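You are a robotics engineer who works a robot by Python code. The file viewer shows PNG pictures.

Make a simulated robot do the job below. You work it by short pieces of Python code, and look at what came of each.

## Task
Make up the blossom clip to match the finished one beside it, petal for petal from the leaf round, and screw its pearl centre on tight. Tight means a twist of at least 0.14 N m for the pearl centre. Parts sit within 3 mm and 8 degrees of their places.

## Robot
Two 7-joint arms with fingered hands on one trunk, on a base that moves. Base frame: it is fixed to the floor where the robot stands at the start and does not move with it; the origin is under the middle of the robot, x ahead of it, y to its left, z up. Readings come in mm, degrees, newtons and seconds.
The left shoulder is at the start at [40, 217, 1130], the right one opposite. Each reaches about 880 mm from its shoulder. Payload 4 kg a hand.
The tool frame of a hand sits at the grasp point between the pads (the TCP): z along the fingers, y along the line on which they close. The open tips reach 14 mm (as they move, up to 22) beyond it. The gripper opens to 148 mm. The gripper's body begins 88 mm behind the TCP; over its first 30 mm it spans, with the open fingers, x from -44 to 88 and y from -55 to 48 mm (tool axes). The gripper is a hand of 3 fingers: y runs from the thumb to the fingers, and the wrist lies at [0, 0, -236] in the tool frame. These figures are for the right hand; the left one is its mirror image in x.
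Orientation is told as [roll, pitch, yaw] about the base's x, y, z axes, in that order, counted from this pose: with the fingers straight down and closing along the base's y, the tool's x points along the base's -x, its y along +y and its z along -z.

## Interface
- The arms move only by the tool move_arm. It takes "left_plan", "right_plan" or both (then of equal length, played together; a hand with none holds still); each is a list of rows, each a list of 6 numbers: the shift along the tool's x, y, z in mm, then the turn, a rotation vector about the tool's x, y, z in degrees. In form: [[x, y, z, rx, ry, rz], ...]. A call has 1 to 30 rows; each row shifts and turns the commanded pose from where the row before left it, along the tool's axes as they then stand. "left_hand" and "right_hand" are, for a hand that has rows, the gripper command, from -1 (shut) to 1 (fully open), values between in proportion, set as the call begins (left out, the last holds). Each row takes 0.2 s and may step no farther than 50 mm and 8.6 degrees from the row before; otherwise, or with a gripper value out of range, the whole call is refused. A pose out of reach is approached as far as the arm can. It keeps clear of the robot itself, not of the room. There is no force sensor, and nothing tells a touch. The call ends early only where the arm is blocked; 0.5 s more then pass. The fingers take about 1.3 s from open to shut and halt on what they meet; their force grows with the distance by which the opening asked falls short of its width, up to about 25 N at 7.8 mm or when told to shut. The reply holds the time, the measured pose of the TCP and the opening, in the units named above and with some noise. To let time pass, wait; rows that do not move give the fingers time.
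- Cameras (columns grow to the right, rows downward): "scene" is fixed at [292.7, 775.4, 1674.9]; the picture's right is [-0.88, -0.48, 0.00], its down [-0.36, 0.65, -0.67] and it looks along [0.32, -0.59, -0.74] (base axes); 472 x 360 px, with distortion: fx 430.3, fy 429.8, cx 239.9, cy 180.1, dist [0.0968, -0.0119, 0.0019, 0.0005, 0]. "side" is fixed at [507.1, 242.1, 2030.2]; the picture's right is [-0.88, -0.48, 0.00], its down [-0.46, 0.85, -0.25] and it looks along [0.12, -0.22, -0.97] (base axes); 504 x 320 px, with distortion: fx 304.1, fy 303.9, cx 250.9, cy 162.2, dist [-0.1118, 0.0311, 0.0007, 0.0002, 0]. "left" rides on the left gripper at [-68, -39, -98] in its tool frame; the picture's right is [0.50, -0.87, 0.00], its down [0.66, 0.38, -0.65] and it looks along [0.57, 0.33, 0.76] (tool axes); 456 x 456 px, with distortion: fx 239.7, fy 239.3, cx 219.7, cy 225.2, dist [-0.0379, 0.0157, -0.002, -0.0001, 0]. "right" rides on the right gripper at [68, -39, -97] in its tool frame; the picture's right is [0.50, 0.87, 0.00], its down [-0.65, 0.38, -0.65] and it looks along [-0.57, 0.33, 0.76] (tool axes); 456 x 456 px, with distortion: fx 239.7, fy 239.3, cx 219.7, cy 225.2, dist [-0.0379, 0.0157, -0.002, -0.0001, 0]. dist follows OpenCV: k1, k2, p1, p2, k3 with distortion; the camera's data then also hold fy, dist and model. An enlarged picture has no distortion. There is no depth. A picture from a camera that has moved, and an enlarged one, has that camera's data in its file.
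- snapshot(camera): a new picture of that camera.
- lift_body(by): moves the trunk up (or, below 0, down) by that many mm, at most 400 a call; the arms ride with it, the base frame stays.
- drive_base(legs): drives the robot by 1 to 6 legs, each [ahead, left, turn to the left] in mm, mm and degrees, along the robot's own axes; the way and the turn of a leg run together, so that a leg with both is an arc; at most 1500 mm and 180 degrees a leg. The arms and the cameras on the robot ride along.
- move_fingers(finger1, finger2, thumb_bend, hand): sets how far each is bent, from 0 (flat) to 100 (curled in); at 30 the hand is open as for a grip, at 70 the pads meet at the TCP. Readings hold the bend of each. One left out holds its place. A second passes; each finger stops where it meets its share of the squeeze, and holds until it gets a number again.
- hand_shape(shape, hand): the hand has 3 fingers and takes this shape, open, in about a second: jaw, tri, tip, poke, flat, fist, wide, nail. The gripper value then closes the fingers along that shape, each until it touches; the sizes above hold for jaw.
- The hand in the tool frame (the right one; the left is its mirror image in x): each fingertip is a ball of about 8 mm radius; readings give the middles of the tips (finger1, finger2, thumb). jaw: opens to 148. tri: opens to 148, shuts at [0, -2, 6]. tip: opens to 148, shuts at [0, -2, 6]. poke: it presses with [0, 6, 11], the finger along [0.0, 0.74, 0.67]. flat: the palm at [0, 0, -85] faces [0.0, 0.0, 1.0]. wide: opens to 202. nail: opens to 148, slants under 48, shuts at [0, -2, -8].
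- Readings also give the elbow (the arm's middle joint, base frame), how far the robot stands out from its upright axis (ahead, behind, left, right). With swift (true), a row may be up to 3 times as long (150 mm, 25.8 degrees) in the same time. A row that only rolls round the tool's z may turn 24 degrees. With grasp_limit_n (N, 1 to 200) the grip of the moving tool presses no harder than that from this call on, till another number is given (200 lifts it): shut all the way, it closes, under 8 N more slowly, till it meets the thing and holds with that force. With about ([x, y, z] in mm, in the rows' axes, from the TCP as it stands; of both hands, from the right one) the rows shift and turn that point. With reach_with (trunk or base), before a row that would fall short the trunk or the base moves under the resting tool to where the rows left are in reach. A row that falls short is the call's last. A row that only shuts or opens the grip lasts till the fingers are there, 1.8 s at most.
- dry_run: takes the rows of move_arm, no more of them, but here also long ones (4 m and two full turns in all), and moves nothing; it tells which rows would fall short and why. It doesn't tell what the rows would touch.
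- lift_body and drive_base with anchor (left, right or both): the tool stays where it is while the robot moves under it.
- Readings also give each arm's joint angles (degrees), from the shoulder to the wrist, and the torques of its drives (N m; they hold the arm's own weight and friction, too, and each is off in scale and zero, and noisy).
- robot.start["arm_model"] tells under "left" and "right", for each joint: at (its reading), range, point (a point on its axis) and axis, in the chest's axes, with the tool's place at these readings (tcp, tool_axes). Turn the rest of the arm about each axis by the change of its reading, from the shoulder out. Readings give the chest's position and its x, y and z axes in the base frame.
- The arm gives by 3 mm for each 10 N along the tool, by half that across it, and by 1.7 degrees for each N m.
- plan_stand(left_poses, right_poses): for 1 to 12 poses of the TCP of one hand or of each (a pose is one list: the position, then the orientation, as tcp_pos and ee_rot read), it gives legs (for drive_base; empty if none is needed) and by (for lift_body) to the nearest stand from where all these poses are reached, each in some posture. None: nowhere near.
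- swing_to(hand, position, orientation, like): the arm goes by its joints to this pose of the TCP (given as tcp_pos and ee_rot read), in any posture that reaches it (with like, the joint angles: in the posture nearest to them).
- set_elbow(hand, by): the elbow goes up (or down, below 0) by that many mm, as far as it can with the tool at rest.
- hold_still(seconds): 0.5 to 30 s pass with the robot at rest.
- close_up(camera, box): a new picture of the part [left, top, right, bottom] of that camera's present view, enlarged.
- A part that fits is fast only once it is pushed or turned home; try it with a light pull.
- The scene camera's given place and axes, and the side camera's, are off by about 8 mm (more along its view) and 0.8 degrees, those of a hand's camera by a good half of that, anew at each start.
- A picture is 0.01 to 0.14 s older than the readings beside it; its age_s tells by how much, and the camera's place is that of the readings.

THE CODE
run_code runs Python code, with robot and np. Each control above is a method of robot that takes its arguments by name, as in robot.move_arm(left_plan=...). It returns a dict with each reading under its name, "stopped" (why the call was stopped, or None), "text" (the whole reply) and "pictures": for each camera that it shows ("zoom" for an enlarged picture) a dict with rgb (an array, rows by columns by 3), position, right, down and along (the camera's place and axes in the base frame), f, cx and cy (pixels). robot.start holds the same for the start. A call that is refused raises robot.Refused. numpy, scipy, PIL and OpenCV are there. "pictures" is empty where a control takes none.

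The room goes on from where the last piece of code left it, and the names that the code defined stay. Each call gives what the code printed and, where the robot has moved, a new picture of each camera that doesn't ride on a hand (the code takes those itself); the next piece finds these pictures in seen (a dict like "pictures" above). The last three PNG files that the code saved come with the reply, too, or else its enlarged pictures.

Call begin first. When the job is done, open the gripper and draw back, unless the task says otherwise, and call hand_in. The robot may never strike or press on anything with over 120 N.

Request:
begin()

```text
The code runs in /workdir/runs/start0.
clock: 0.0
left_tcp_pos: [354.6, 280.8, 997.1]
left_ee_rot: [-0.1, 0.1, 0.0]
left_gripper_width: 147.9
left_shape: jaw
left_bend: [30.0, 30.0, 30.0]
left_fingertips: [[-71.2, 41.0, 5.3], [70.2, 41.1, 6.0], [0.0, -81.6, 6.6]]
left_joint angles: [95.2, 61.6, -72.7, 130.3, -122.3, 132.4, -67.4]
left_joint torques: [16.13, -1.17, 3.46, -1.38, -0.08, 0.0, 0.04]
left_elbow: [240.1, 524.6, 1155.9]
right_tcp_pos: [379.0, -412.6, 1033.0]
right_ee_rot: [0.0, 0.1, 0.0]
right_gripper_width: 148.1
right_shape: jaw
right_bend: [30.0, 30.0, 30.0]
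right_fingertips: [[70.7, 41.0, 6.1], [-71.0, 40.9, 6.3], [0.1, -82.1, 6.3]]
right_joint angles: [-20.4, 115.8, 27.7, 112.6, -98.1, 102.9, 90.2]
right_joint torques: [10.28, 11.7, 3.48, -0.98, -0.17, 0.05, 0.21]
right_elbow: [126.0, -538.9, 1281.8]
trunk travel left (down, up): [-300.0, 206.0]
robot x, y, heading: [1.5, 0.9, -0.0]
stands out: [461.0, 276.0, 592.0, 619.0]
chest position: [3.6, -0.2, 1129.9]
chest axes: [[1.0, 0.0, -0.0033], [0.0, 1.0, 0.0003], [0.0033, -0.0003, 1.0]]
at 0 s; pictures: scene, side
```

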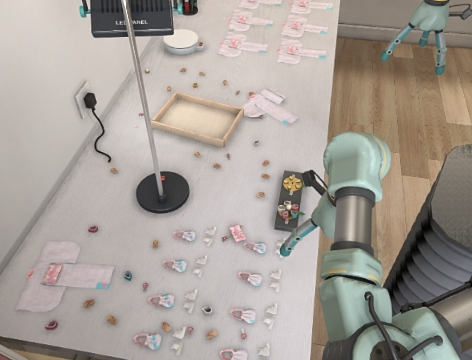

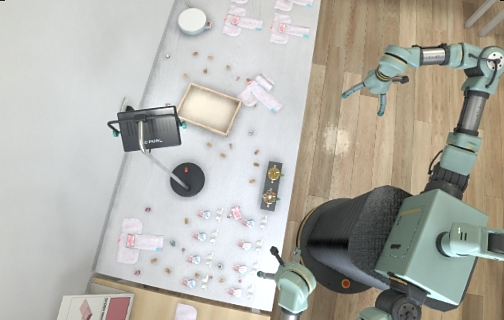

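```python
from PIL import Image
import cv2
print(robot.start.keys())
print(robot.start['text'][:200])
def save(p,name,scale=1):
    im=Image.fromarray(np.asarray(p['rgb']).astype(np.uint8))
    if scale!=1: im=im.resize((int(im.width*scale),int(im.height*scale)),Image.LANCZOS)
    im.save(name)
r=robot.close_up(camera='scene',box=[250,160,330,240])
print(r.keys(), r['pictures']['zoom'].keys(), r['pictures']['zoom']['rgb'].shape)
save(r['pictures']['zoom'],'a.png',2)
r=robot.close_up(camera='scene',box=[0,0,350,360])
save(r['pictures']['zoom'],'b.png',2)
r=robot.close_up(camera='side',box=[90,0,330,320])
save(r['pictures']['zoom'],'c.png',2)
print(robot.start['arm_model'])
```

```text
dict_keys(['stopped', 'text', 'clock', 'left_tcp_pos', 'left_ee_rot', 'left_gripper_width', 'left_shape', 'left_bend', 'left_fingertips', 'left_joint angles', 'left_joint torques', 'left_elbow', 'right_tcp_pos', 'right_ee_rot', 'right_gripper_width', 'right_shape', 'right_bend', 'right_fingertips', 'right_joint angles', 'right_joint torques', 'right_elbow', 'trunk travel left (down, up)', 'robot x, y, heading', 'stands out', 'chest position', 'chest axes', 'pictures', 'arm_model'])
clock: 0.0
left_tcp_pos: [354.6, 280.8, 997.1]
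left_ee_rot: [-0.1, 0.1, 0.0]
left_gripper_width: 147.9
left_shape: jaw
left_bend: [30.0, 30.0, 30.0]
left_fingertips: [[-71.2, 41.0, 5.3], [70.2, 41.1, 
dict_keys(['stopped', 'text', '4.47 times; it has an f, cx and cy of its own', 'pictures']) dict_keys(['position', 'right', 'down', 'along', 'f', 'cx', 'cy', 'age_s', 'rgb']) (357, 472, 3)
{'left': {'at': [95.15, 61.57, -72.7, 130.28, -122.31, 132.38, -67.36], 'range': [[-66.0, 170.0], [-23.0, 147.0], [-147.0, 147.0], [2.0, 144.0], [-164.0, 164.0], [-164.0, 164.0], [-172.0, 172.0]], 'point': [[36.3, 146.8, 0.9], [36.3, 216.9, 0.9], [88.3, 313.3, 5.7], [233.8, 524.5, 28.2], [287.9, 454.4, 59.3], [346.5, 281.6, 107.9], [346.8, 281.5, 52.9]], 'axis': [[0.0, -1.0, 0.0003], [-0.0931, 0.0003, 0.9957], [-0.4741, -0.8794, -0.044], [0.3493, -0.1419, -0.9262], [-0.3101, 0.9153, -0.2572], [0.3304, 0.7994, 0.5018], [-0.0055, 0.0002, 1.0]], 'slides': [False, False, False, False, False, False, False], 'tcp': [347.8, 281.5, -127.8], 'tool_axes': [[-1.0, -0.0003, -0.0055], [-0.0003, 1.0, -0.0002], [0.0055, -0.0002, -1.0]]}, 'right': {'at': [-20.44, 115.76, 27.68, 112.62, -98.06, 102.95, 90.19], 'range': [[-66.0, 170.0], [-23.0, 147.0], [-147.0, 147.0], [2.0, 144.0], [-164.0, 164.0], [-164.0, 164.0], [-172.0, 172.0]], 'point': [[36.3, -146.0, 1.0], [36.3, -216.2, 1.0], [52.8, -314.8, 45.7], [120.6, -539.0, 152.6], [211.0, -514.3, 158.0], [370.1, -413.7, 143.4], [370.4, -413.7, 88.4]], 'axis': [[0.0, -1.0, 0.0003], [-0.9382, 0.0001, 0.3462], [0.1504, -0.9005, 0.408], [-0.1598, 0.3851, 0.9089], [0.8427, 0.5327, -0.0776], [0.0001, 0.8658, -0.5004], [0.0055, -0.0002, -1.0]], 'slides': [False, False, False, False, False, False, False], 'tcp': [371.4, -413.7, -92.3], 'tool_axes': [[-1.0, 0.0002, -0.0055], [0.0002, 1.0, -0.0002], [0.0055, -0.0002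, -1.0]]}}
at 0 s; pictures: a.png, b.png, c.png
```

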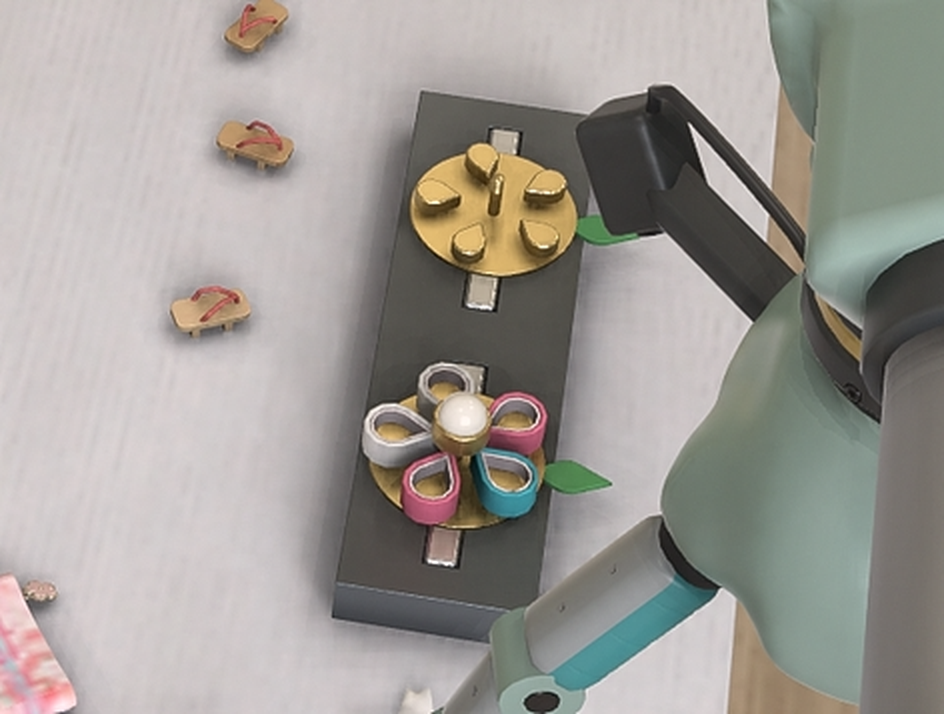

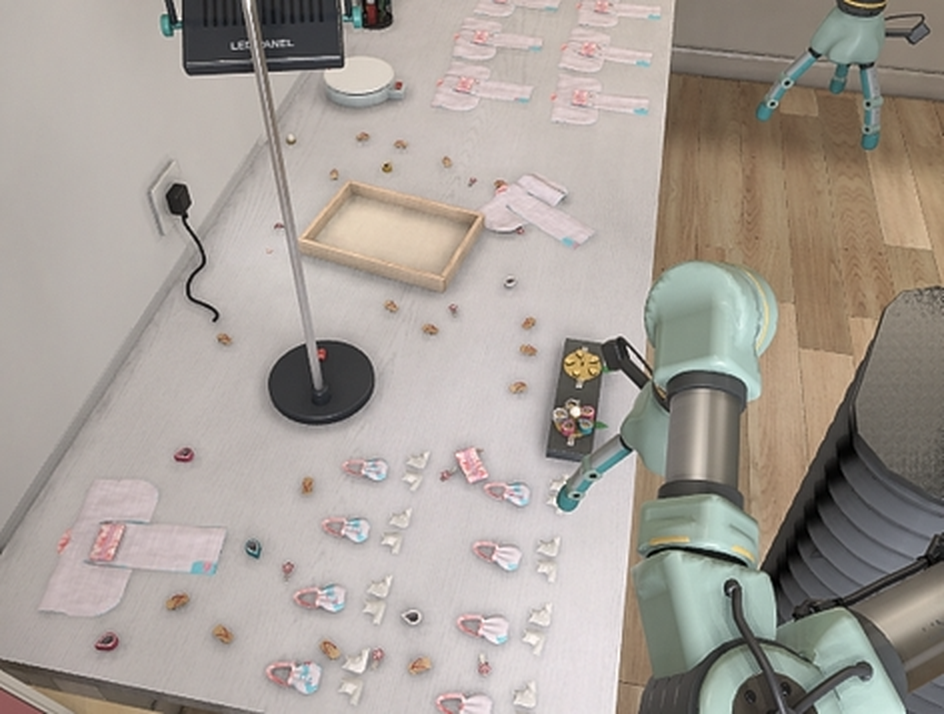

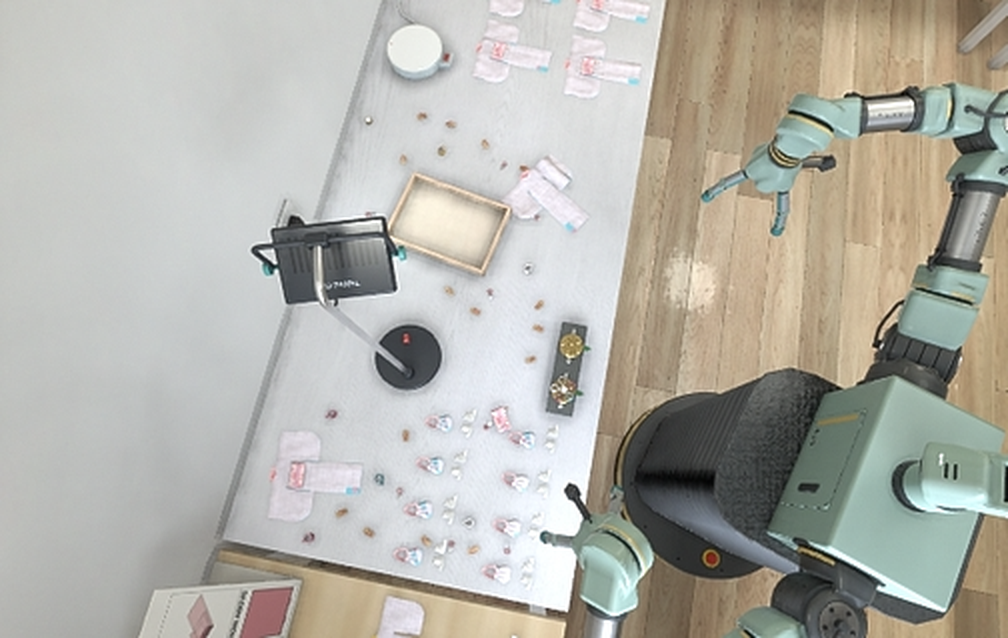

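```python
Z={}
def zoom(cam,box,name,scale=2):
    r=robot.close_up(camera=cam,box=box)
    p=r['pictures']['zoom']; Z[name]=p
    save(p,name+'.png',scale); return p
def ray(p,u,v):
    if 'dist' in p and p['dist'] is not None:
        K=np.array([[p['f'],0,p['cx']],[0,p.get('fy',p['f']),p['cy']],[0,0,1]])
        x,y=cv2.undistortPoints(np.array([[[u,v]]],float),K,np.array(p['dist'],float))[0,0]
    else:
        x,y=(u-p['cx'])/p['f'],(v-p['cy'])/p['f']
    d=np.array(p['right'])*x+np.array(p['down'])*y+np.array(p['along'])
    return np.array(p['position'],float),d/np.linalg.norm(d)
def onz(p,u,v,z):
    o,d=ray(p,u,v); return o+d*(z-o[2])/d[2]
def tri(rays):
    A=np.zeros((3,3));b=np.zeros(3)
    for o,d in rays:
        M=np.eye(3)-np.outer(d,d);A+=M;b+=M@o
    x=np.linalg.solve(A,b)
    return x,[round(float(np.linalg.norm(np.cross(x-o,d))),2) for o,d in rays]
def proj(p,X):
    X=np.array(X,float)-np.array(p['position'])
    x,y,z=X@np.array(p['right']),X@np.array(p['down']),X@np.array(p['along'])
    x/=z;y/=z
    if 'dist' in p and p['dist'] is not None:
        k1,k2,p1,p2,k3=p['dist'];r2=x*x+y*y;c=1+k1*r2+k2*r2*r2+k3*r2**3
        x,y=x*c+2*p1*x*y+p2*(r2+2*x*x),y*c+p1*(r2+2*y*y)+2*p2*x*y
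    return np.array([p['f']*x+p['cx'],p.get('fy',p['f'])*y+p['cy']])
np.set_printoptions(precision=2,suppress=True,linewidth=150)
print({k:v for k,v in robot.start['pictures']['scene'].items() if k!='rgb'})
zoom('scene',[10,200,170,360],'s1')
zoom('scene',[130,50,280,170],'s2')
zoom('scene',[150,200,310,360],'s3')
```

```text
{'position': array([ 292.7,  775.4, 1674.9]), 'right': array([-0.88, -0.48,  0.  ]), 'down': array([-0.36,  0.65, -0.67]), 'along': array([ 0.32, -0.59, -0.74]), 'f': 430.3, 'cx': 239.9, 'cy': 180.1, 'fy': 429.8, 'dist': array([ 0.1 , -0.01,  0.  ,  0.  ,  0.  ]), 'model': 'radial', 'age_s': 0.051}
at 0 s; pictures: s1.png, s2.png, s3.png
```

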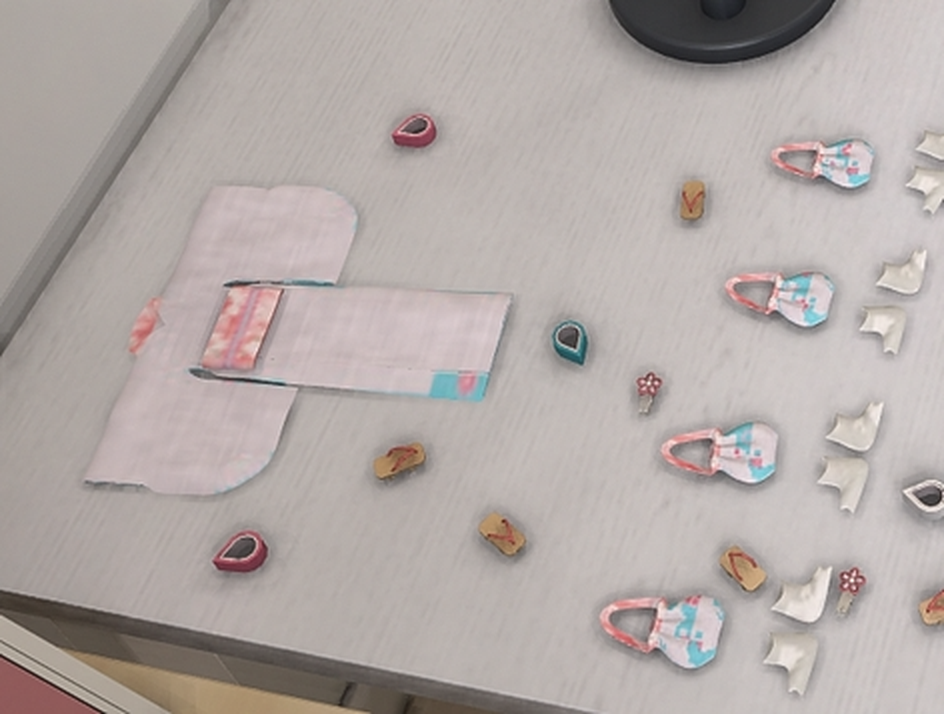

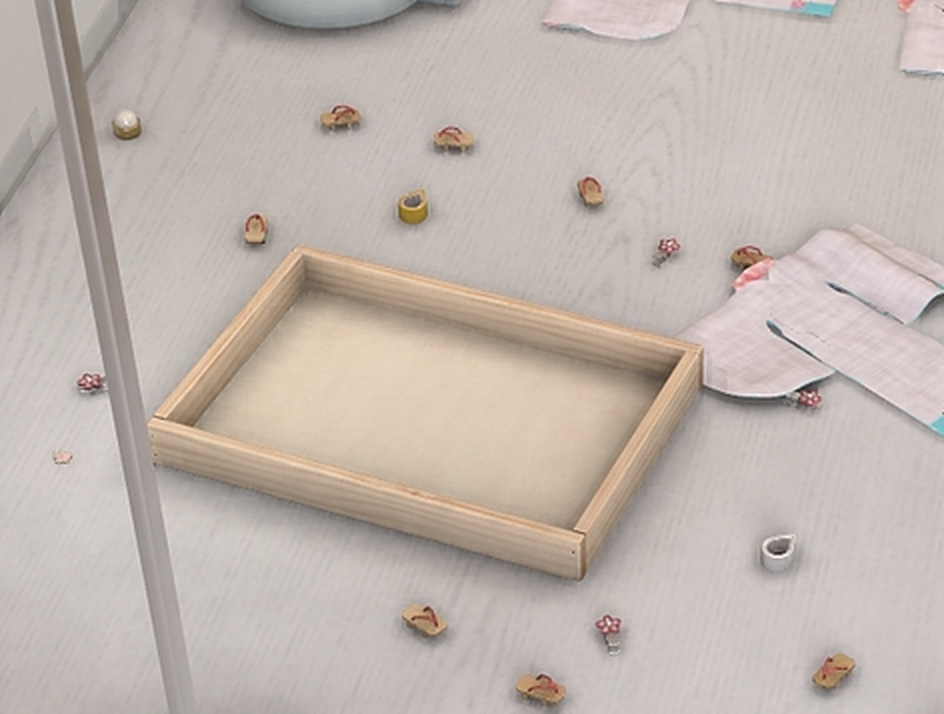

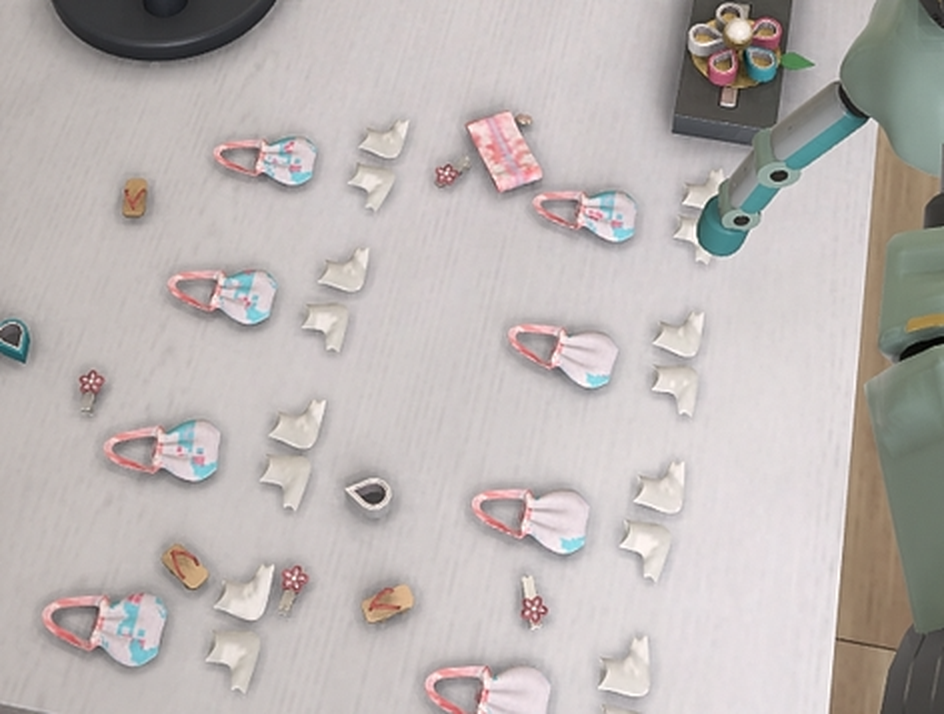

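```python
zoom('side',[130,190,260,290],'t1')
zoom('side',[170,45,290,150],'t2')
zoom('side',[245,155,300,215],'t3')
```

```text
at 0 s; pictures: t1.png, t2.png, t3.png
```

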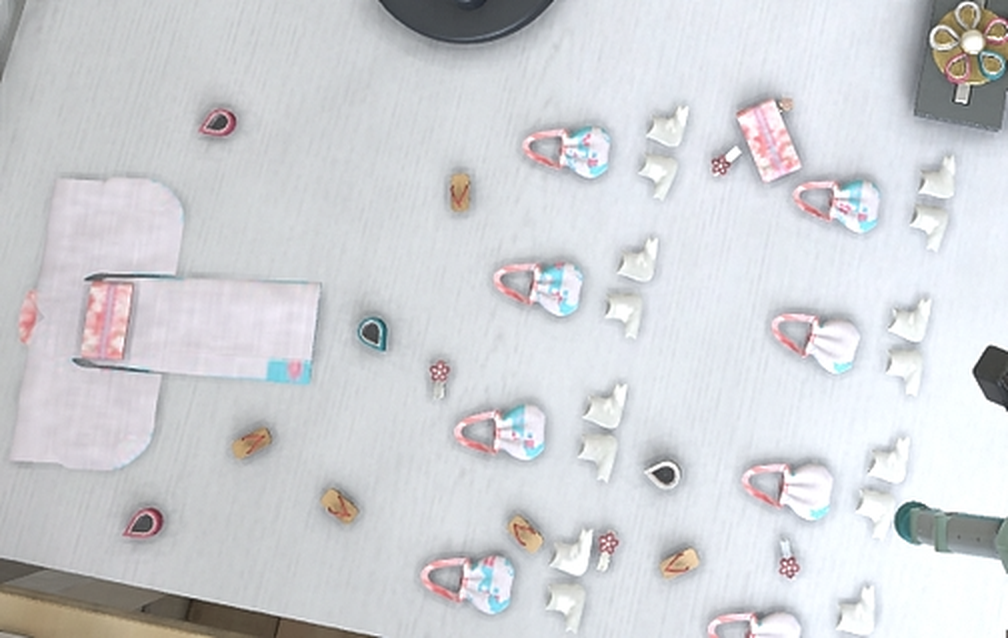

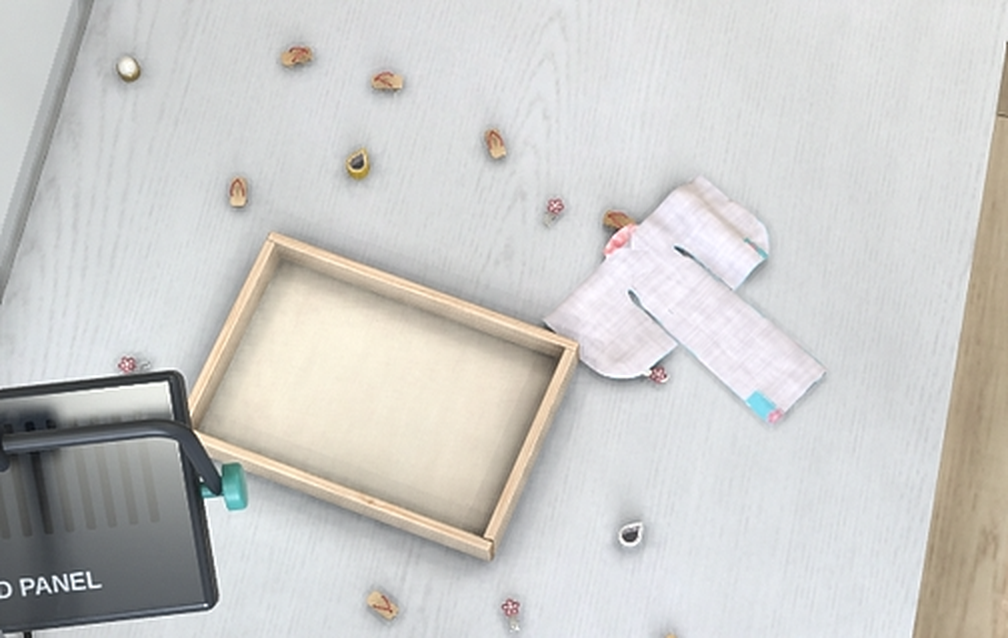

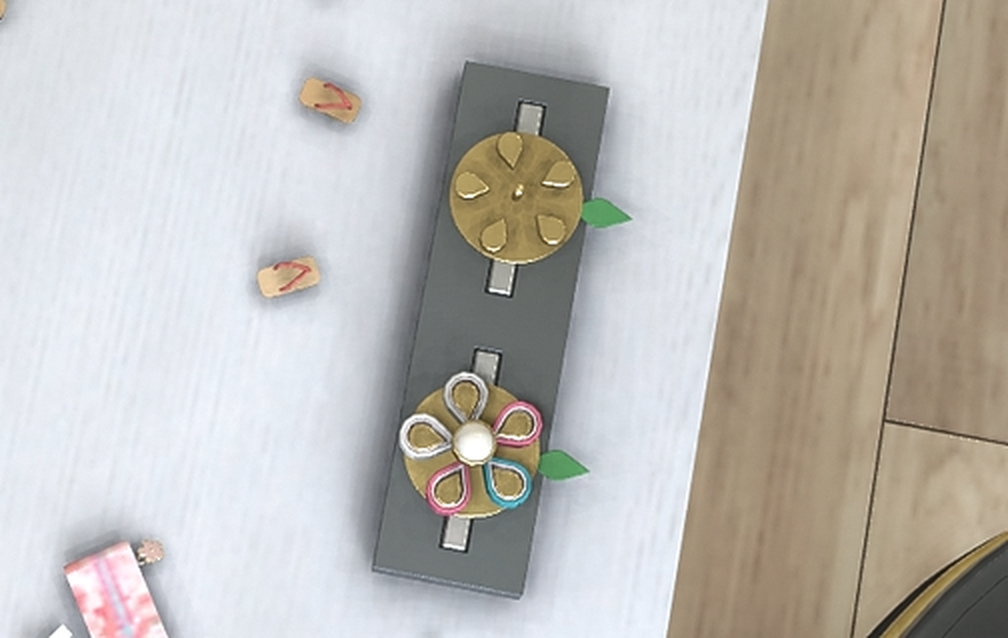

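```python
zoom('scene',[250,160,330,240],'s0')
def T(a,ua,b,ub):
    return tri([ray(Z[a],ua[0]/2,ua[1]/2),ray(Z[b],ub[0]/2,ub[1]/2)])
items={'pinkA':T('s1',(414,128),'t1',(218,122)),'pinkB':T('s1',(240,548),'t1',(143,523)),'teal':T('s1',(569,338),'t1',(372,332)),
'whiteA':T('s3',(369,492),'t1',(662,474)),'whiteB':T('s2',(778,546),'t2',(631,533)),'yellow':T('s2',(413,200),'t2',(358,161)),'pearl':T('s2',(126,120),'t2',(128,66)),
'screwtip':T('s0',(499,176),'t3',(520,189)),'modelpearl':T('s0',(462,413),'t3',(474,440)),'leaf':T('s0',(611,484),'t3',(589,470)),
'c1':T('s0',(421,92),'t3',(467,62)),'c2':T('s0',(334,583),'t3',(373,568)),'traycorner':T('s2',(298,249),'t2',(272,234)),
'pinkflat':T('s2',(62,457),'t2',(128,364)),'kim':T('s1',(513,294),'t1',(321,283)),'kim2':T('s1',(487,401),'t1',(310,383))}
for k,v in items.items(): print(k,v)
```

```text
pinkA (array([967.92, 354.74, 710.6 ]), [6.29, 6.29])
pinkB (array([862.43, 601.3 , 718.7 ]), [6.96, 6.96])
teal (array([795.34, 423.75, 711.94]), [6.4, 6.4])
whiteA (array([573.84, 407.62, 712.1 ]), [6.08, 6.08])
whiteB (array([ 743.65, -179.33,  693.91]), [5.83, 5.83])
yellow (array([1101.36, -360.9 ,  688.83]), [4.68, 4.68])
pearl (array([1318.62, -345.47,  688.24]), [4.08, 4.08])
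screwtip (array([558.36, -52.24, 727.96]), [5.97, 5.97])
modelpearl (array([526.41,  49.96, 733.9 ]), [5.86, 5.86])
leaf (array([479.57,  34.52, 709.15]), [5.95, 5.95])
c1 (array([604.63, -95.7 , 704.56]), [6.08, 6.08])
c2 (array([538.74, 112.82, 711.85]), [6.26, 6.26])
traycorner (array([1120.15, -261.35,  708.35]), [4.59, 4.59])
pinkflat (array([1224.43, -136.73,  590.33]), [10.28, 10.28])
kim (array([845.55, 413.83, 703.86]), [6.05, 6.05])
kim2 (array([815.38, 473.41, 704.04]), [5.37, 5.37])
at 0 s; pictures: s0.png
```

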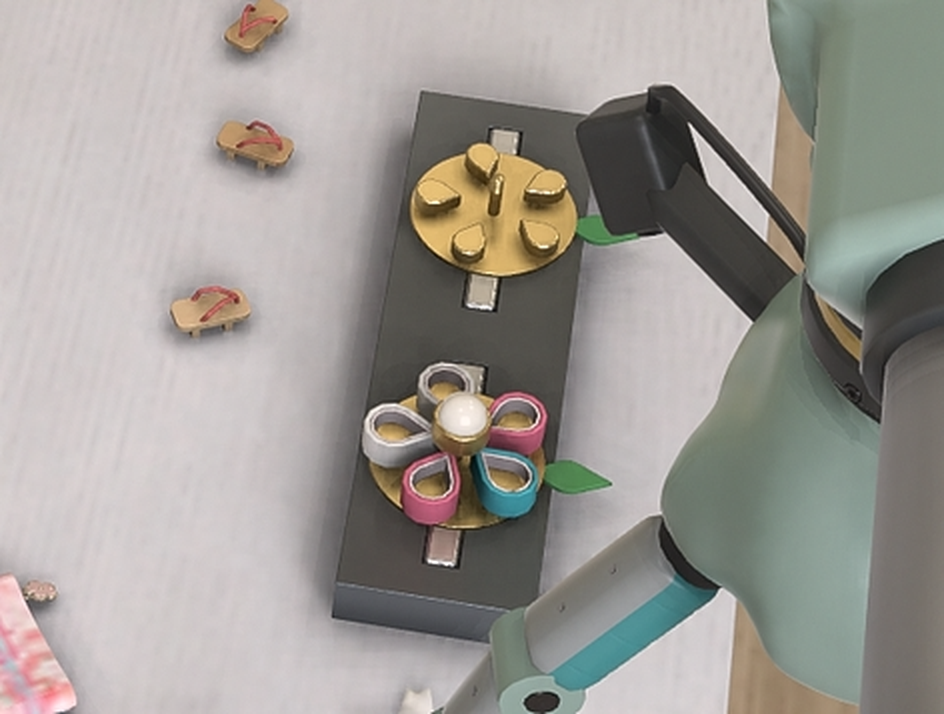

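```python
S=robot.start['pictures']
sc,sd=S['scene'],S['side']
for uv in [(320,5),(307,120),(296,215),(285,305)]:
    print('near edge',onz(sd,*uv,690))
for uv in [(190,3),(150,130),(110,265)]:
    print('far edge',onz(sd,*uv,690))
zoom('side',[0,0,504,320],'full_side',3)
zoom('scene',[0,0,472,360],'full_scene',3)
print(robot.plan_stand(right_poses=[[1319,-345,700,0,0,17]]))
print(robot.plan_stand(left_poses=[[1319,-345,700,0,0,17]]))
```

```text
near edge [  763.38 -1014.55   690.  ]
near edge [ 535.42 -365.25  690.  ]
near edge [382.41  58.48 690.  ]
near edge [252.44 413.26 690.  ]
far edge [1392.58 -685.82  690.  ]
far edge [1165.28   34.2   690.  ]
far edge [985.58 638.67 690.  ]
{'stopped': None, 'text': 'legs: None\nby: None', 'legs': None, 'by': None, 'pictures': {}}
{'stopped': None, 'text': 'legs: None\nby: None', 'legs': None, 'by': None, 'pictures': {}}
at 0 s; pictures: scene, side, full_side.png, full_scene.png
```

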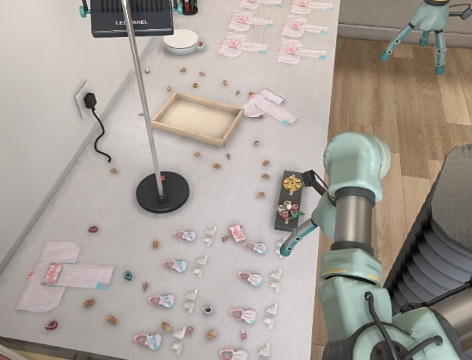

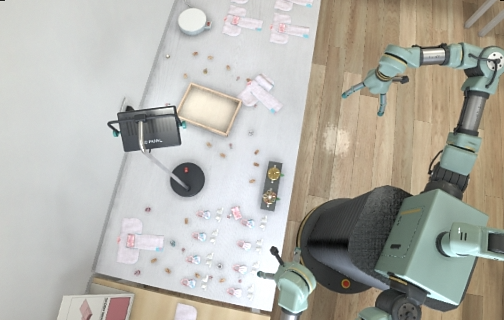

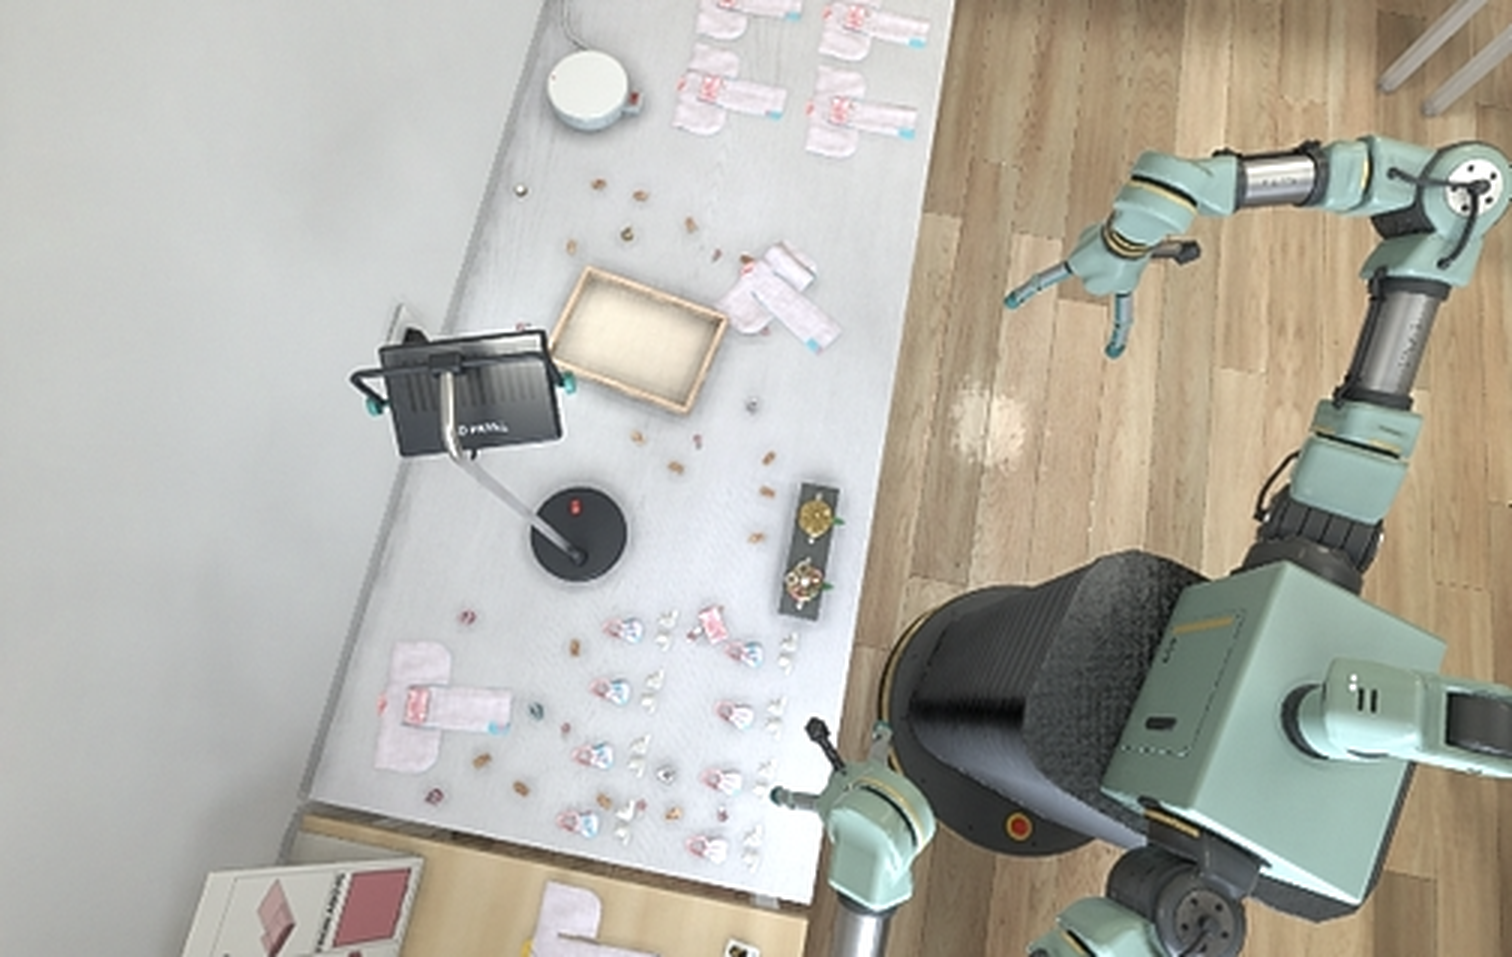

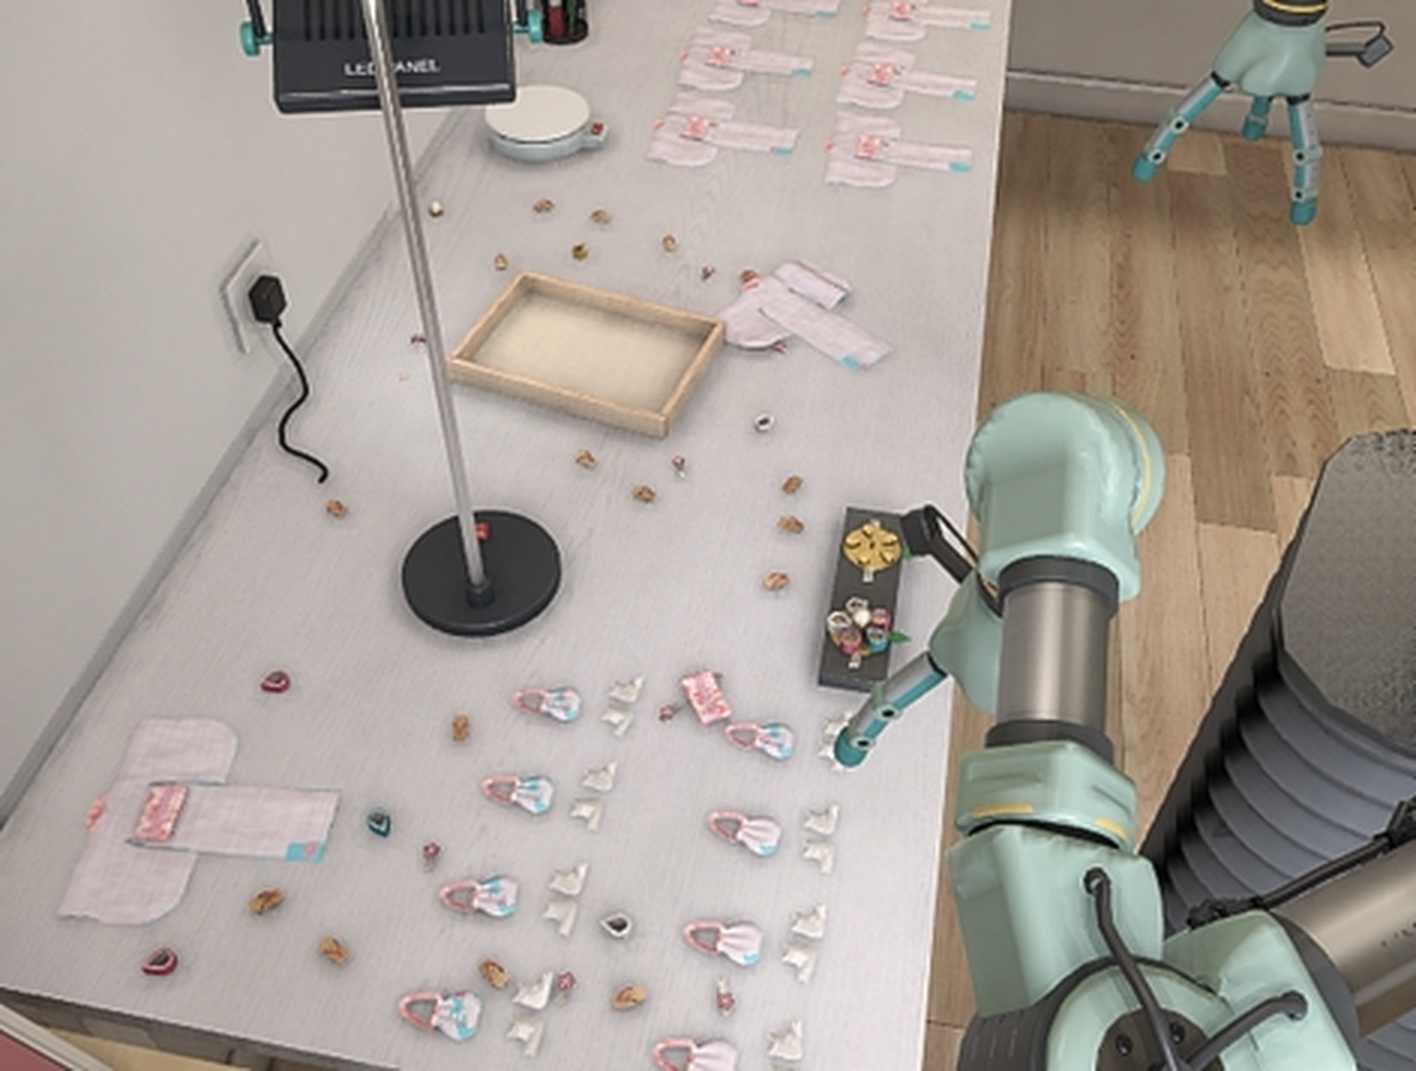

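```python
from scipy.spatial.transform import Rotation as Rot
R0=np.diag([-1.,1,-1])
def Rm(e): return Rot.from_euler('xyz',e,degrees=True).as_matrix()@R0
def Eu(R): return Rot.from_matrix(R@R0.T).as_euler('xyz',degrees=True)
def rz(a): return Rot.from_euler('z',a,degrees=True).as_matrix()
def rv(v): return Rot.from_rotvec(np.array(v,float),degrees=True).as_matrix()
TH=19.7
nT=np.array([np.cos(np.radians(TH)),np.sin(np.radians(TH)),0]); lT=np.array([-nT[1],nT[0],0])
for k,v in items.items(): print(k, round(v[0]@nT), round(v[0]@lT))
import time
for name in ['pinkA','pinkB','teal','whiteA','whiteB','screwtip','pearl']:
    P=items[name][0].copy(); P[2]=710
    for hand in ['left','right']:
        for tilt in ([0] if name!='pearl' else [15,30,45,60]):
            t=time.time()
            r=robot.plan_stand(**{hand+'_poses':[list(P)+[0,-tilt,TH]]})
            print(name,hand,tilt,r['legs'],r['by'],round(time.time()-t,1))
```

```text
pinkA 1031 8
pinkB 1015 275
teal 892 131
whiteA 678 190
whiteB 640 -420
yellow 915 -711
pearl 1125 -770
screwtip 508 -237
modelpearl 512 -130
leaf 463 -129
c1 537 -294
c2 545 -75
traycorner 966 -624
pinkflat 1107 -541
kim 936 105
kim2 927 171
pinkA left 0 [[225.0, 75.0, 0.0], [0.0, 0.0, -60.0]] -200.0 0.9
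pinkA right 0 [[225.0, 75.0, 0.0], [0.0, 0.0, 90.0]] -300.0 0.8
pinkB left 0 None None 0.7
pinkB right 0 None None 0.7
teal left 0 [[225.0, 75.0, 0.0], [0.0, 0.0, -15.0]] -300.0 0.8
teal right 0 [[150.0, 150.0, 0.0], [0.0, 0.0, 90.0]] -200.0 0.8
whiteA left 0 [[75.0, 75.0, 0.0]] 0.0 0.4
whiteA right 0 [[75.0, 225.0, 0.0], [0.0, 0.0, 30.0]] -100.0 0.8
whiteB left 0 [[225.0, -225.0, 0.0]] -100.0 0.4
whiteB right 0 [[150.0, 0.0, 0.0], [0.0, 0.0, 15.0]] -100.0 0.6
screwtip left 0 [[75.0, -75.0, 0.0]] 0.0 0.5
screwtip right 0 [[75.0, 0.0, 0.0]] 0.0 0.5
pearl left 15 None None 0.9
pearl left 30 [[450.0, -600.0, 0.0], [0.0, 0.0, -60.0]] -300.0 0.8
pearl left 45 [[450.0, -600.0, 0.0], [0.0, 0.0, -60.0]] -300.0 0.7
pearl left 60 [[450.0, -600.0, 0.0], [0.0, 0.0, -60.0]] -300.0 0.9
pearl right 15 None None 0.8
pearl right 30 [[450.0, -675.0, 0.0], [0.0, 0.0, 90.0]] -200.0 0.9
pearl right 45 [[375.0, -450.0, 0.0], [0.0, 0.0, 90.0]] -200.0 0.8
pearl right 60 [[375.0, -450.0, 0.0], [0.0, 0.0, 60.0]] -300.0 0.9
at 0 s; pictures: scene, side
```

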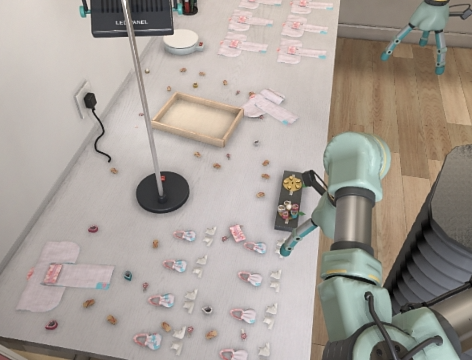

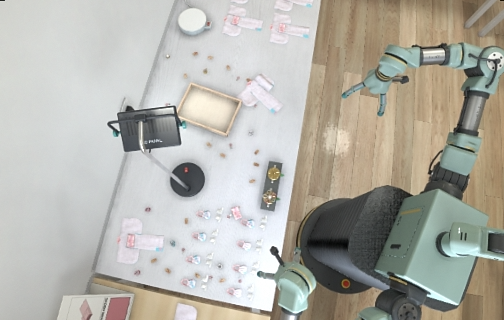

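```python
def snap(cam,name=None,scale=2):
    r=robot.snapshot(camera=cam); p=r['pictures'][cam]
    if name: Z[name]=p; save(p,name+'.png',scale)
    return p
p=snap('left','L0'); p2=snap('right','R0')
print({k:v for k,v in p.items() if k!='rgb'})
r=robot.hold_still(seconds=0.5); print(r['text'])
```

```text
{'position': array([ 421.4,  241.1, 1095. ]), 'right': array([-0.5 , -0.87,  0.  ]), 'down': array([-0.65,  0.38,  0.66]), 'along': array([-0.57,  0.33, -0.76]), 'f': 239.7, 'cx': 219.7, 'cy': 225.2, 'fy': 239.3, 'dist': array([-0.04,  0.02, -0.  , -0.  ,  0.  ]), 'model': 'radial', 'age_s': 0.045}
clock: 0.5
left_tcp_pos: [354.3, 281.0, 997.0]
left_ee_rot: [0.0, 0.1, 0.0]
left_gripper_width: 147.9
left_shape: jaw
left_bend: [30.0, 30.0, 30.0]
left_fingertips: [[-71.2, 41.0, 5.3], [70.2, 41.1, 6.0], [0.0, -81.6, 6.6]]
left_joint angles: [95.2, 61.6, -72.7, 130.3, -122.3, 132.4, -67.4]
left_joint torques: [16.67, -0.27, 3.14, -1.34, -0.04, -0.03, 0.0]
left_elbow: [237.4, 521.8, 1153.6]
right_tcp_pos: [378.8, -412.5, 1032.6]
right_ee_rot: [0.1, 0.1, 0.0]
right_gripper_width: 148.1
right_shape: jaw
right_bend: [30.0, 30.0, 30.0]
right_fingertips: [[70.7, 41.0, 6.1], [-71.0, 40.9, 6.3], [0.1, -82.1, 6.3]]
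right_joint angles: [-20.5, 115.8, 27.7, 112.6, -98.0, 102.9, 90.2]
right_joint torques: [9.74, 11.24, 3.81, -0.69, -0.19, 0.02, 0.26]
right_elbow: [126.0, -538.9, 1281.8]
trunk travel left (down, up): [-300.0, 206.0]
robot x, y, heading: [1.5, 0.9, -0.0]
stands out: [461.0, 276.0, 592.0, 619.0]
chest position: [3.6, -0.2, 1129.9]
chest axes: [[1.0, 0.0, -0.0033], [0.0, 1.0, 0.0003], [0.0033, -0.0003, 1.0]]
at 1 s; pictures: scene, side, L0.png, R0.png
```

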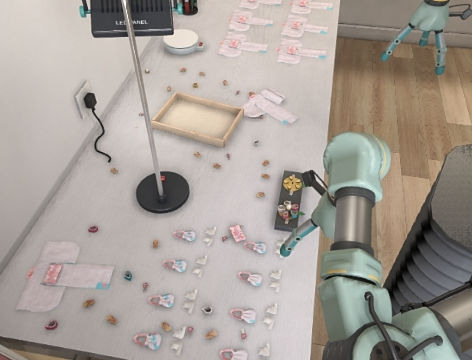

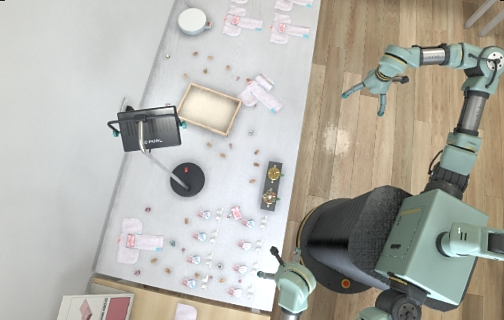

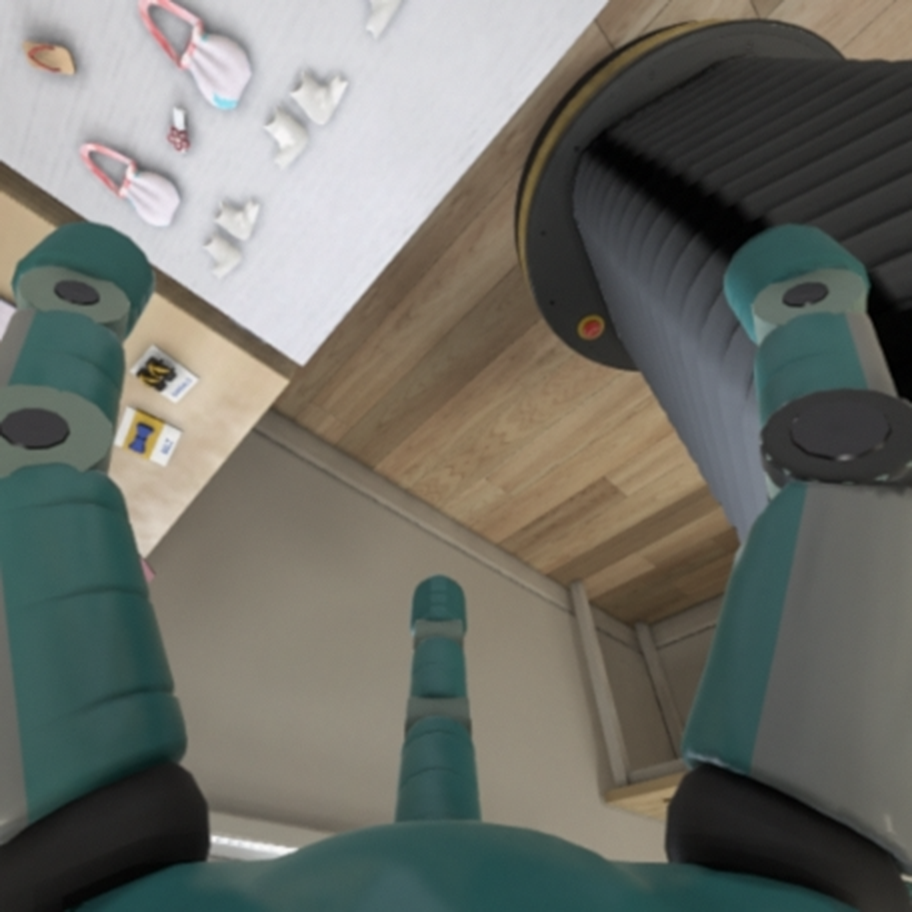

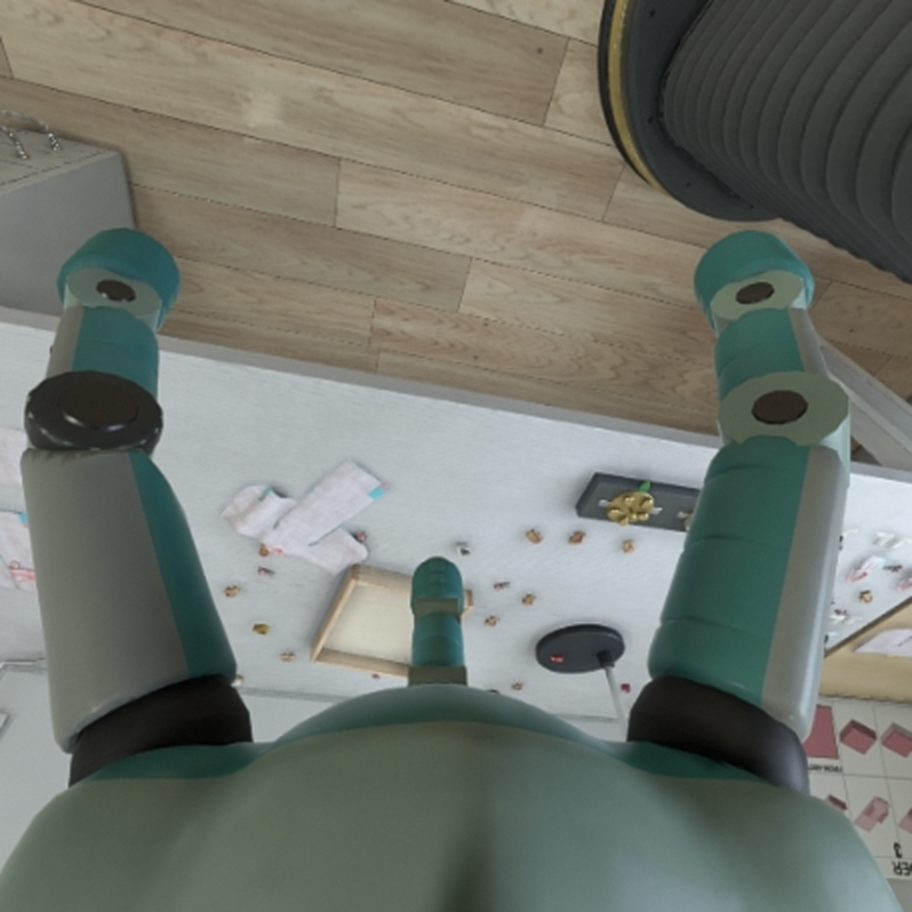

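```python
LAST={}
def upd(r):
    if r.get('stopped'): print('STOPPED:',r['stopped'])
    if 'left_tcp_pos' in r or 'right_tcp_pos' in r: LAST.update({k:v for k,v in r.items() if k!='pictures'})
    return r
def st():
    return upd(robot.hold_still(seconds=0.5))
def pose(h): return np.array(LAST[h+'_tcp_pos'],float),Rm(LAST[h+'_ee_rot'])
def grip(h,val,n=1,**kw):
    r=upd(robot.move_arm(**{h+'_plan':[[0]*6]*n,h+'_hand':val},**kw)); return r
st()
for shape in ['nail','tip','tri','jaw']:
    r=upd(robot.hand_shape(shape=shape,hand='right'))
    print(shape,r['right_gripper_width'],r['right_bend'],r['right_fingertips'])
    for g in [0,-0.4,-0.6,-0.75,-0.9,-1]:
        r=grip('right',g)
        print('  ',g,r['right_gripper_width'],r['right_bend'],r['right_fingertips'])
        if g==-0.75 and shape in('nail','tip','tri'): snap('right','R_'+shape)
print(r['text'])
```

```text
nail 148.1 [30.0, 30.0, 30.0] [[70.7, 41.0, 6.1], [-71.0, 40.9, 6.3], [0.1, -82.1, 6.3]]
   0 74.1 [50.0, 50.0, 50.0] [[39.2, 22.4, 5.6], [-39.2, 21.8, 5.9], [0.3, -45.6, 5.7]]
   -0.4 46.2 [63.0, 63.0, 51.0] [[24.8, 15.4, -7.1], [-24.9, 15.0, -8.3], [1.2, -31.0, -7.0]]
   -0.6 27.3 [68.0, 68.0, 55.0] [[19.3, 11.1, -7.9], [-19.0, 10.4, -8.3], [-0.1, -21.8, -7.9]]
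   -0.75 16.1 [74.0, 74.0, 59.0] [[10.1, 5.7, -10.7], [-10.6, 5.8, -11.2], [-0.3, -14.9, -9.6]]
   -0.9 7.4 [74.0, 74.0, 61.0] [[8.1, 3.6, -10.3], [-7.9, 3.2, -9.2], [-0.1, -11.6, -9.2]]
   -1 0.3 [75.0, 75.0, 85.0] [[4.4, 2.9, -8.9], [-6.0, 3.8, -8.4], [0.8, -6.4, -9.4]]
tip 139.1 [32.0, 33.0, 33.0] [[67.4, 38.5, 7.6], [-66.9, 37.6, 7.8], [0.1, -76.9, 8.1]]
   0 74.7 [51.0, 51.0, 49.0] [[37.9, 22.5, 5.8], [-38.0, 21.9, 5.9], [-0.1, -47.4, 5.7]]
   -0.4 42.8 [61.0, 61.0, 58.0] [[21.9, 13.4, 4.2], [-22.9, 13.0, 4.2], [-0.1, -27.1, 5.2]]
   -0.6 25.7 [65.0, 65.0, 63.0] [[15.9, 8.3, 4.4], [-16.0, 9.1, 4.5], [0.4, -20.7, 5.8]]
   -0.75 18.3 [66.0, 66.0, 65.0] [[14.8, 8.6, 5.0], [-13.5, 8.6, 5.4], [-0.6, -16.6, 5.4]]
   -0.9 8.2 [68.0, 69.0, 67.0] [[10.3, 5.7, 5.7], [-8.5, 7.0, 5.6], [0.3, -12.6, 6.6]]
   -1 0.0 [71.0, 71.0, 70.0] [[4.9, 3.1, 6.5], [-4.9, 2.2, 5.1], [0.5, -5.2, 6.1]]
tri 137.0 [34.0, 34.0, 33.0] [[65.2, 37.2, 8.7], [-64.7, 37.3, 8.9], [0.4, -78.1, 6.3]]
   0 73.4 [50.0, 50.0, 50.0] [[37.4, 22.3, 6.4], [-38.8, 22.0, 5.5], [-0.2, -44.4, 5.5]]
   -0.4 43.5 [59.0, 59.0, 58.0] [[25.0, 13.7, 6.0], [-25.6, 14.3, 5.2], [-0.2, -30.0, 5.9]]
   -0.6 29.1 [64.0, 63.0, 62.0] [[18.1, 10.0, 5.4], [-18.5, 10.4, 5.0], [-0.4, -21.4, 4.7]]
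   -0.75 19.0 [66.0, 65.0, 65.0] [[14.2, 8.5, 5.9], [-14.5, 7.8, 5.8], [-0.3, -16.8, 6.1]]
   -0.9 9.3 [71.0, 71.0, 67.0] [[6.3, 3.5, 3.9], [-7.1, 2.9, 4.8], [-0.4, -10.7, 3.9]]
   -1 0.0 [71.0, 71.0, 70.0] [[4.9, 2.9, 4.6], [-4.5, 3.1, 6.2], [0.5, -6.3, 4.3]]
jaw 136.9 [33.0, 32.0, 33.0] [[65.6, 37.7, 7.9], [-66.8, 38.7, 7.5], [0.3, -77.4, 8.0]]
   0 73.8 [51.0, 51.0, 49.0] [[37.3, 21.8, 6.2], [-38.6, 21.9, 6.2], [-0.1, -45.7, 6.5]]
   -0.4 44.2 [58.0, 59.0, 58.0] [[26.0, 15.5, 6.4], [-24.8, 14.0, 7.0], [0.3, -30.0, 5.7]]
   -0.6 28.4 [66.0, 66.0, 62.0] [[13.6, 8.0, 4.4], [-15.4, 8.9, 3.9], [0.2, -19.7, 5.6]]
   -0.75 17.9 [67.0, 67.0, 65.0] [[13.3, 8.4, 4.6], [-13.2, 7.0, 5.2], [1.1, -15.9, 6.1]]
   -0.9 7.5 [68.0, 68.0, 68.0] [[10.2, 6.3, 6.5], [-9.2, 4.2, 5.6], [0.7, -10.7, 6.7]]
   -1 0.2 [71.0, 71.0, 70.0] [[4.5, 3.4, 5.4], [-5.1, 3.2, 5.8], [-0.3, -5.4, 6.3]]
clock: 35.4
left_tcp_pos: [354.3, 280.9, 997.0]
left_ee_rot: [-0.1, 0.1, 0.0]
left_gripper_width: 147.9
left_shape: jaw
left_bend: [30.0, 30.0, 30.0]
left_fingertips: [[-71.2, 41.0, 5.3], [70.2, 41.1, 6.0], [0.0, -81.6, 6.6]]
left_joint angles: [95.2, 61.6, -72.7, 130.3, -122.3, 132.4, -67.4]
left_joint torques: [16.53, -0.66, 3.38, -1.53, -0.07, -0.02, 0.0]
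left_elbow: [237.4, 521.8, 1153.6]
right_tcp_pos: [377.2, -415.6, 1034.6]
right_ee_rot: [0.0, 0.1, 0.0]
right_gripper_width: 0.2
right_shape: jaw
right_bend: [71.0, 71.0, 70.0]
right_fingertips: [[4.5, 3.4, 5.4], [-5.1, 3.2, 5.8], [-0.3, -5.4, 6.3]]
right_joint angles: [-20.1, 115.7, 27.5, 112.6, -98.0, 103.3, 90.0]
right_joint torques: [9.82, 11.28, 3.78, -0.49, -0.17, 0.06, 0.17]
right_elbow: [125.0, -537.7, 1281.4]
right joints allow a turn about the tool's z of: [80.0, -260.0]
trunk travel left (down, up): [-300.0, 206.0]
robot x, y, heading: [1.5, 0.9, -0.0]
stands out: [449.0, 276.0, 592.0, 619.0]
chest position: [3.6, -0.2, 1129.9]
chest axes: [[1.0, 0.0, -0.0033], [0.0, 1.0, 0.0003], [0.0033, -0.0003, 1.0]]
at 35 s; pictures: scene, side, R_nail.png, R_tip.png, R_tri.png
```

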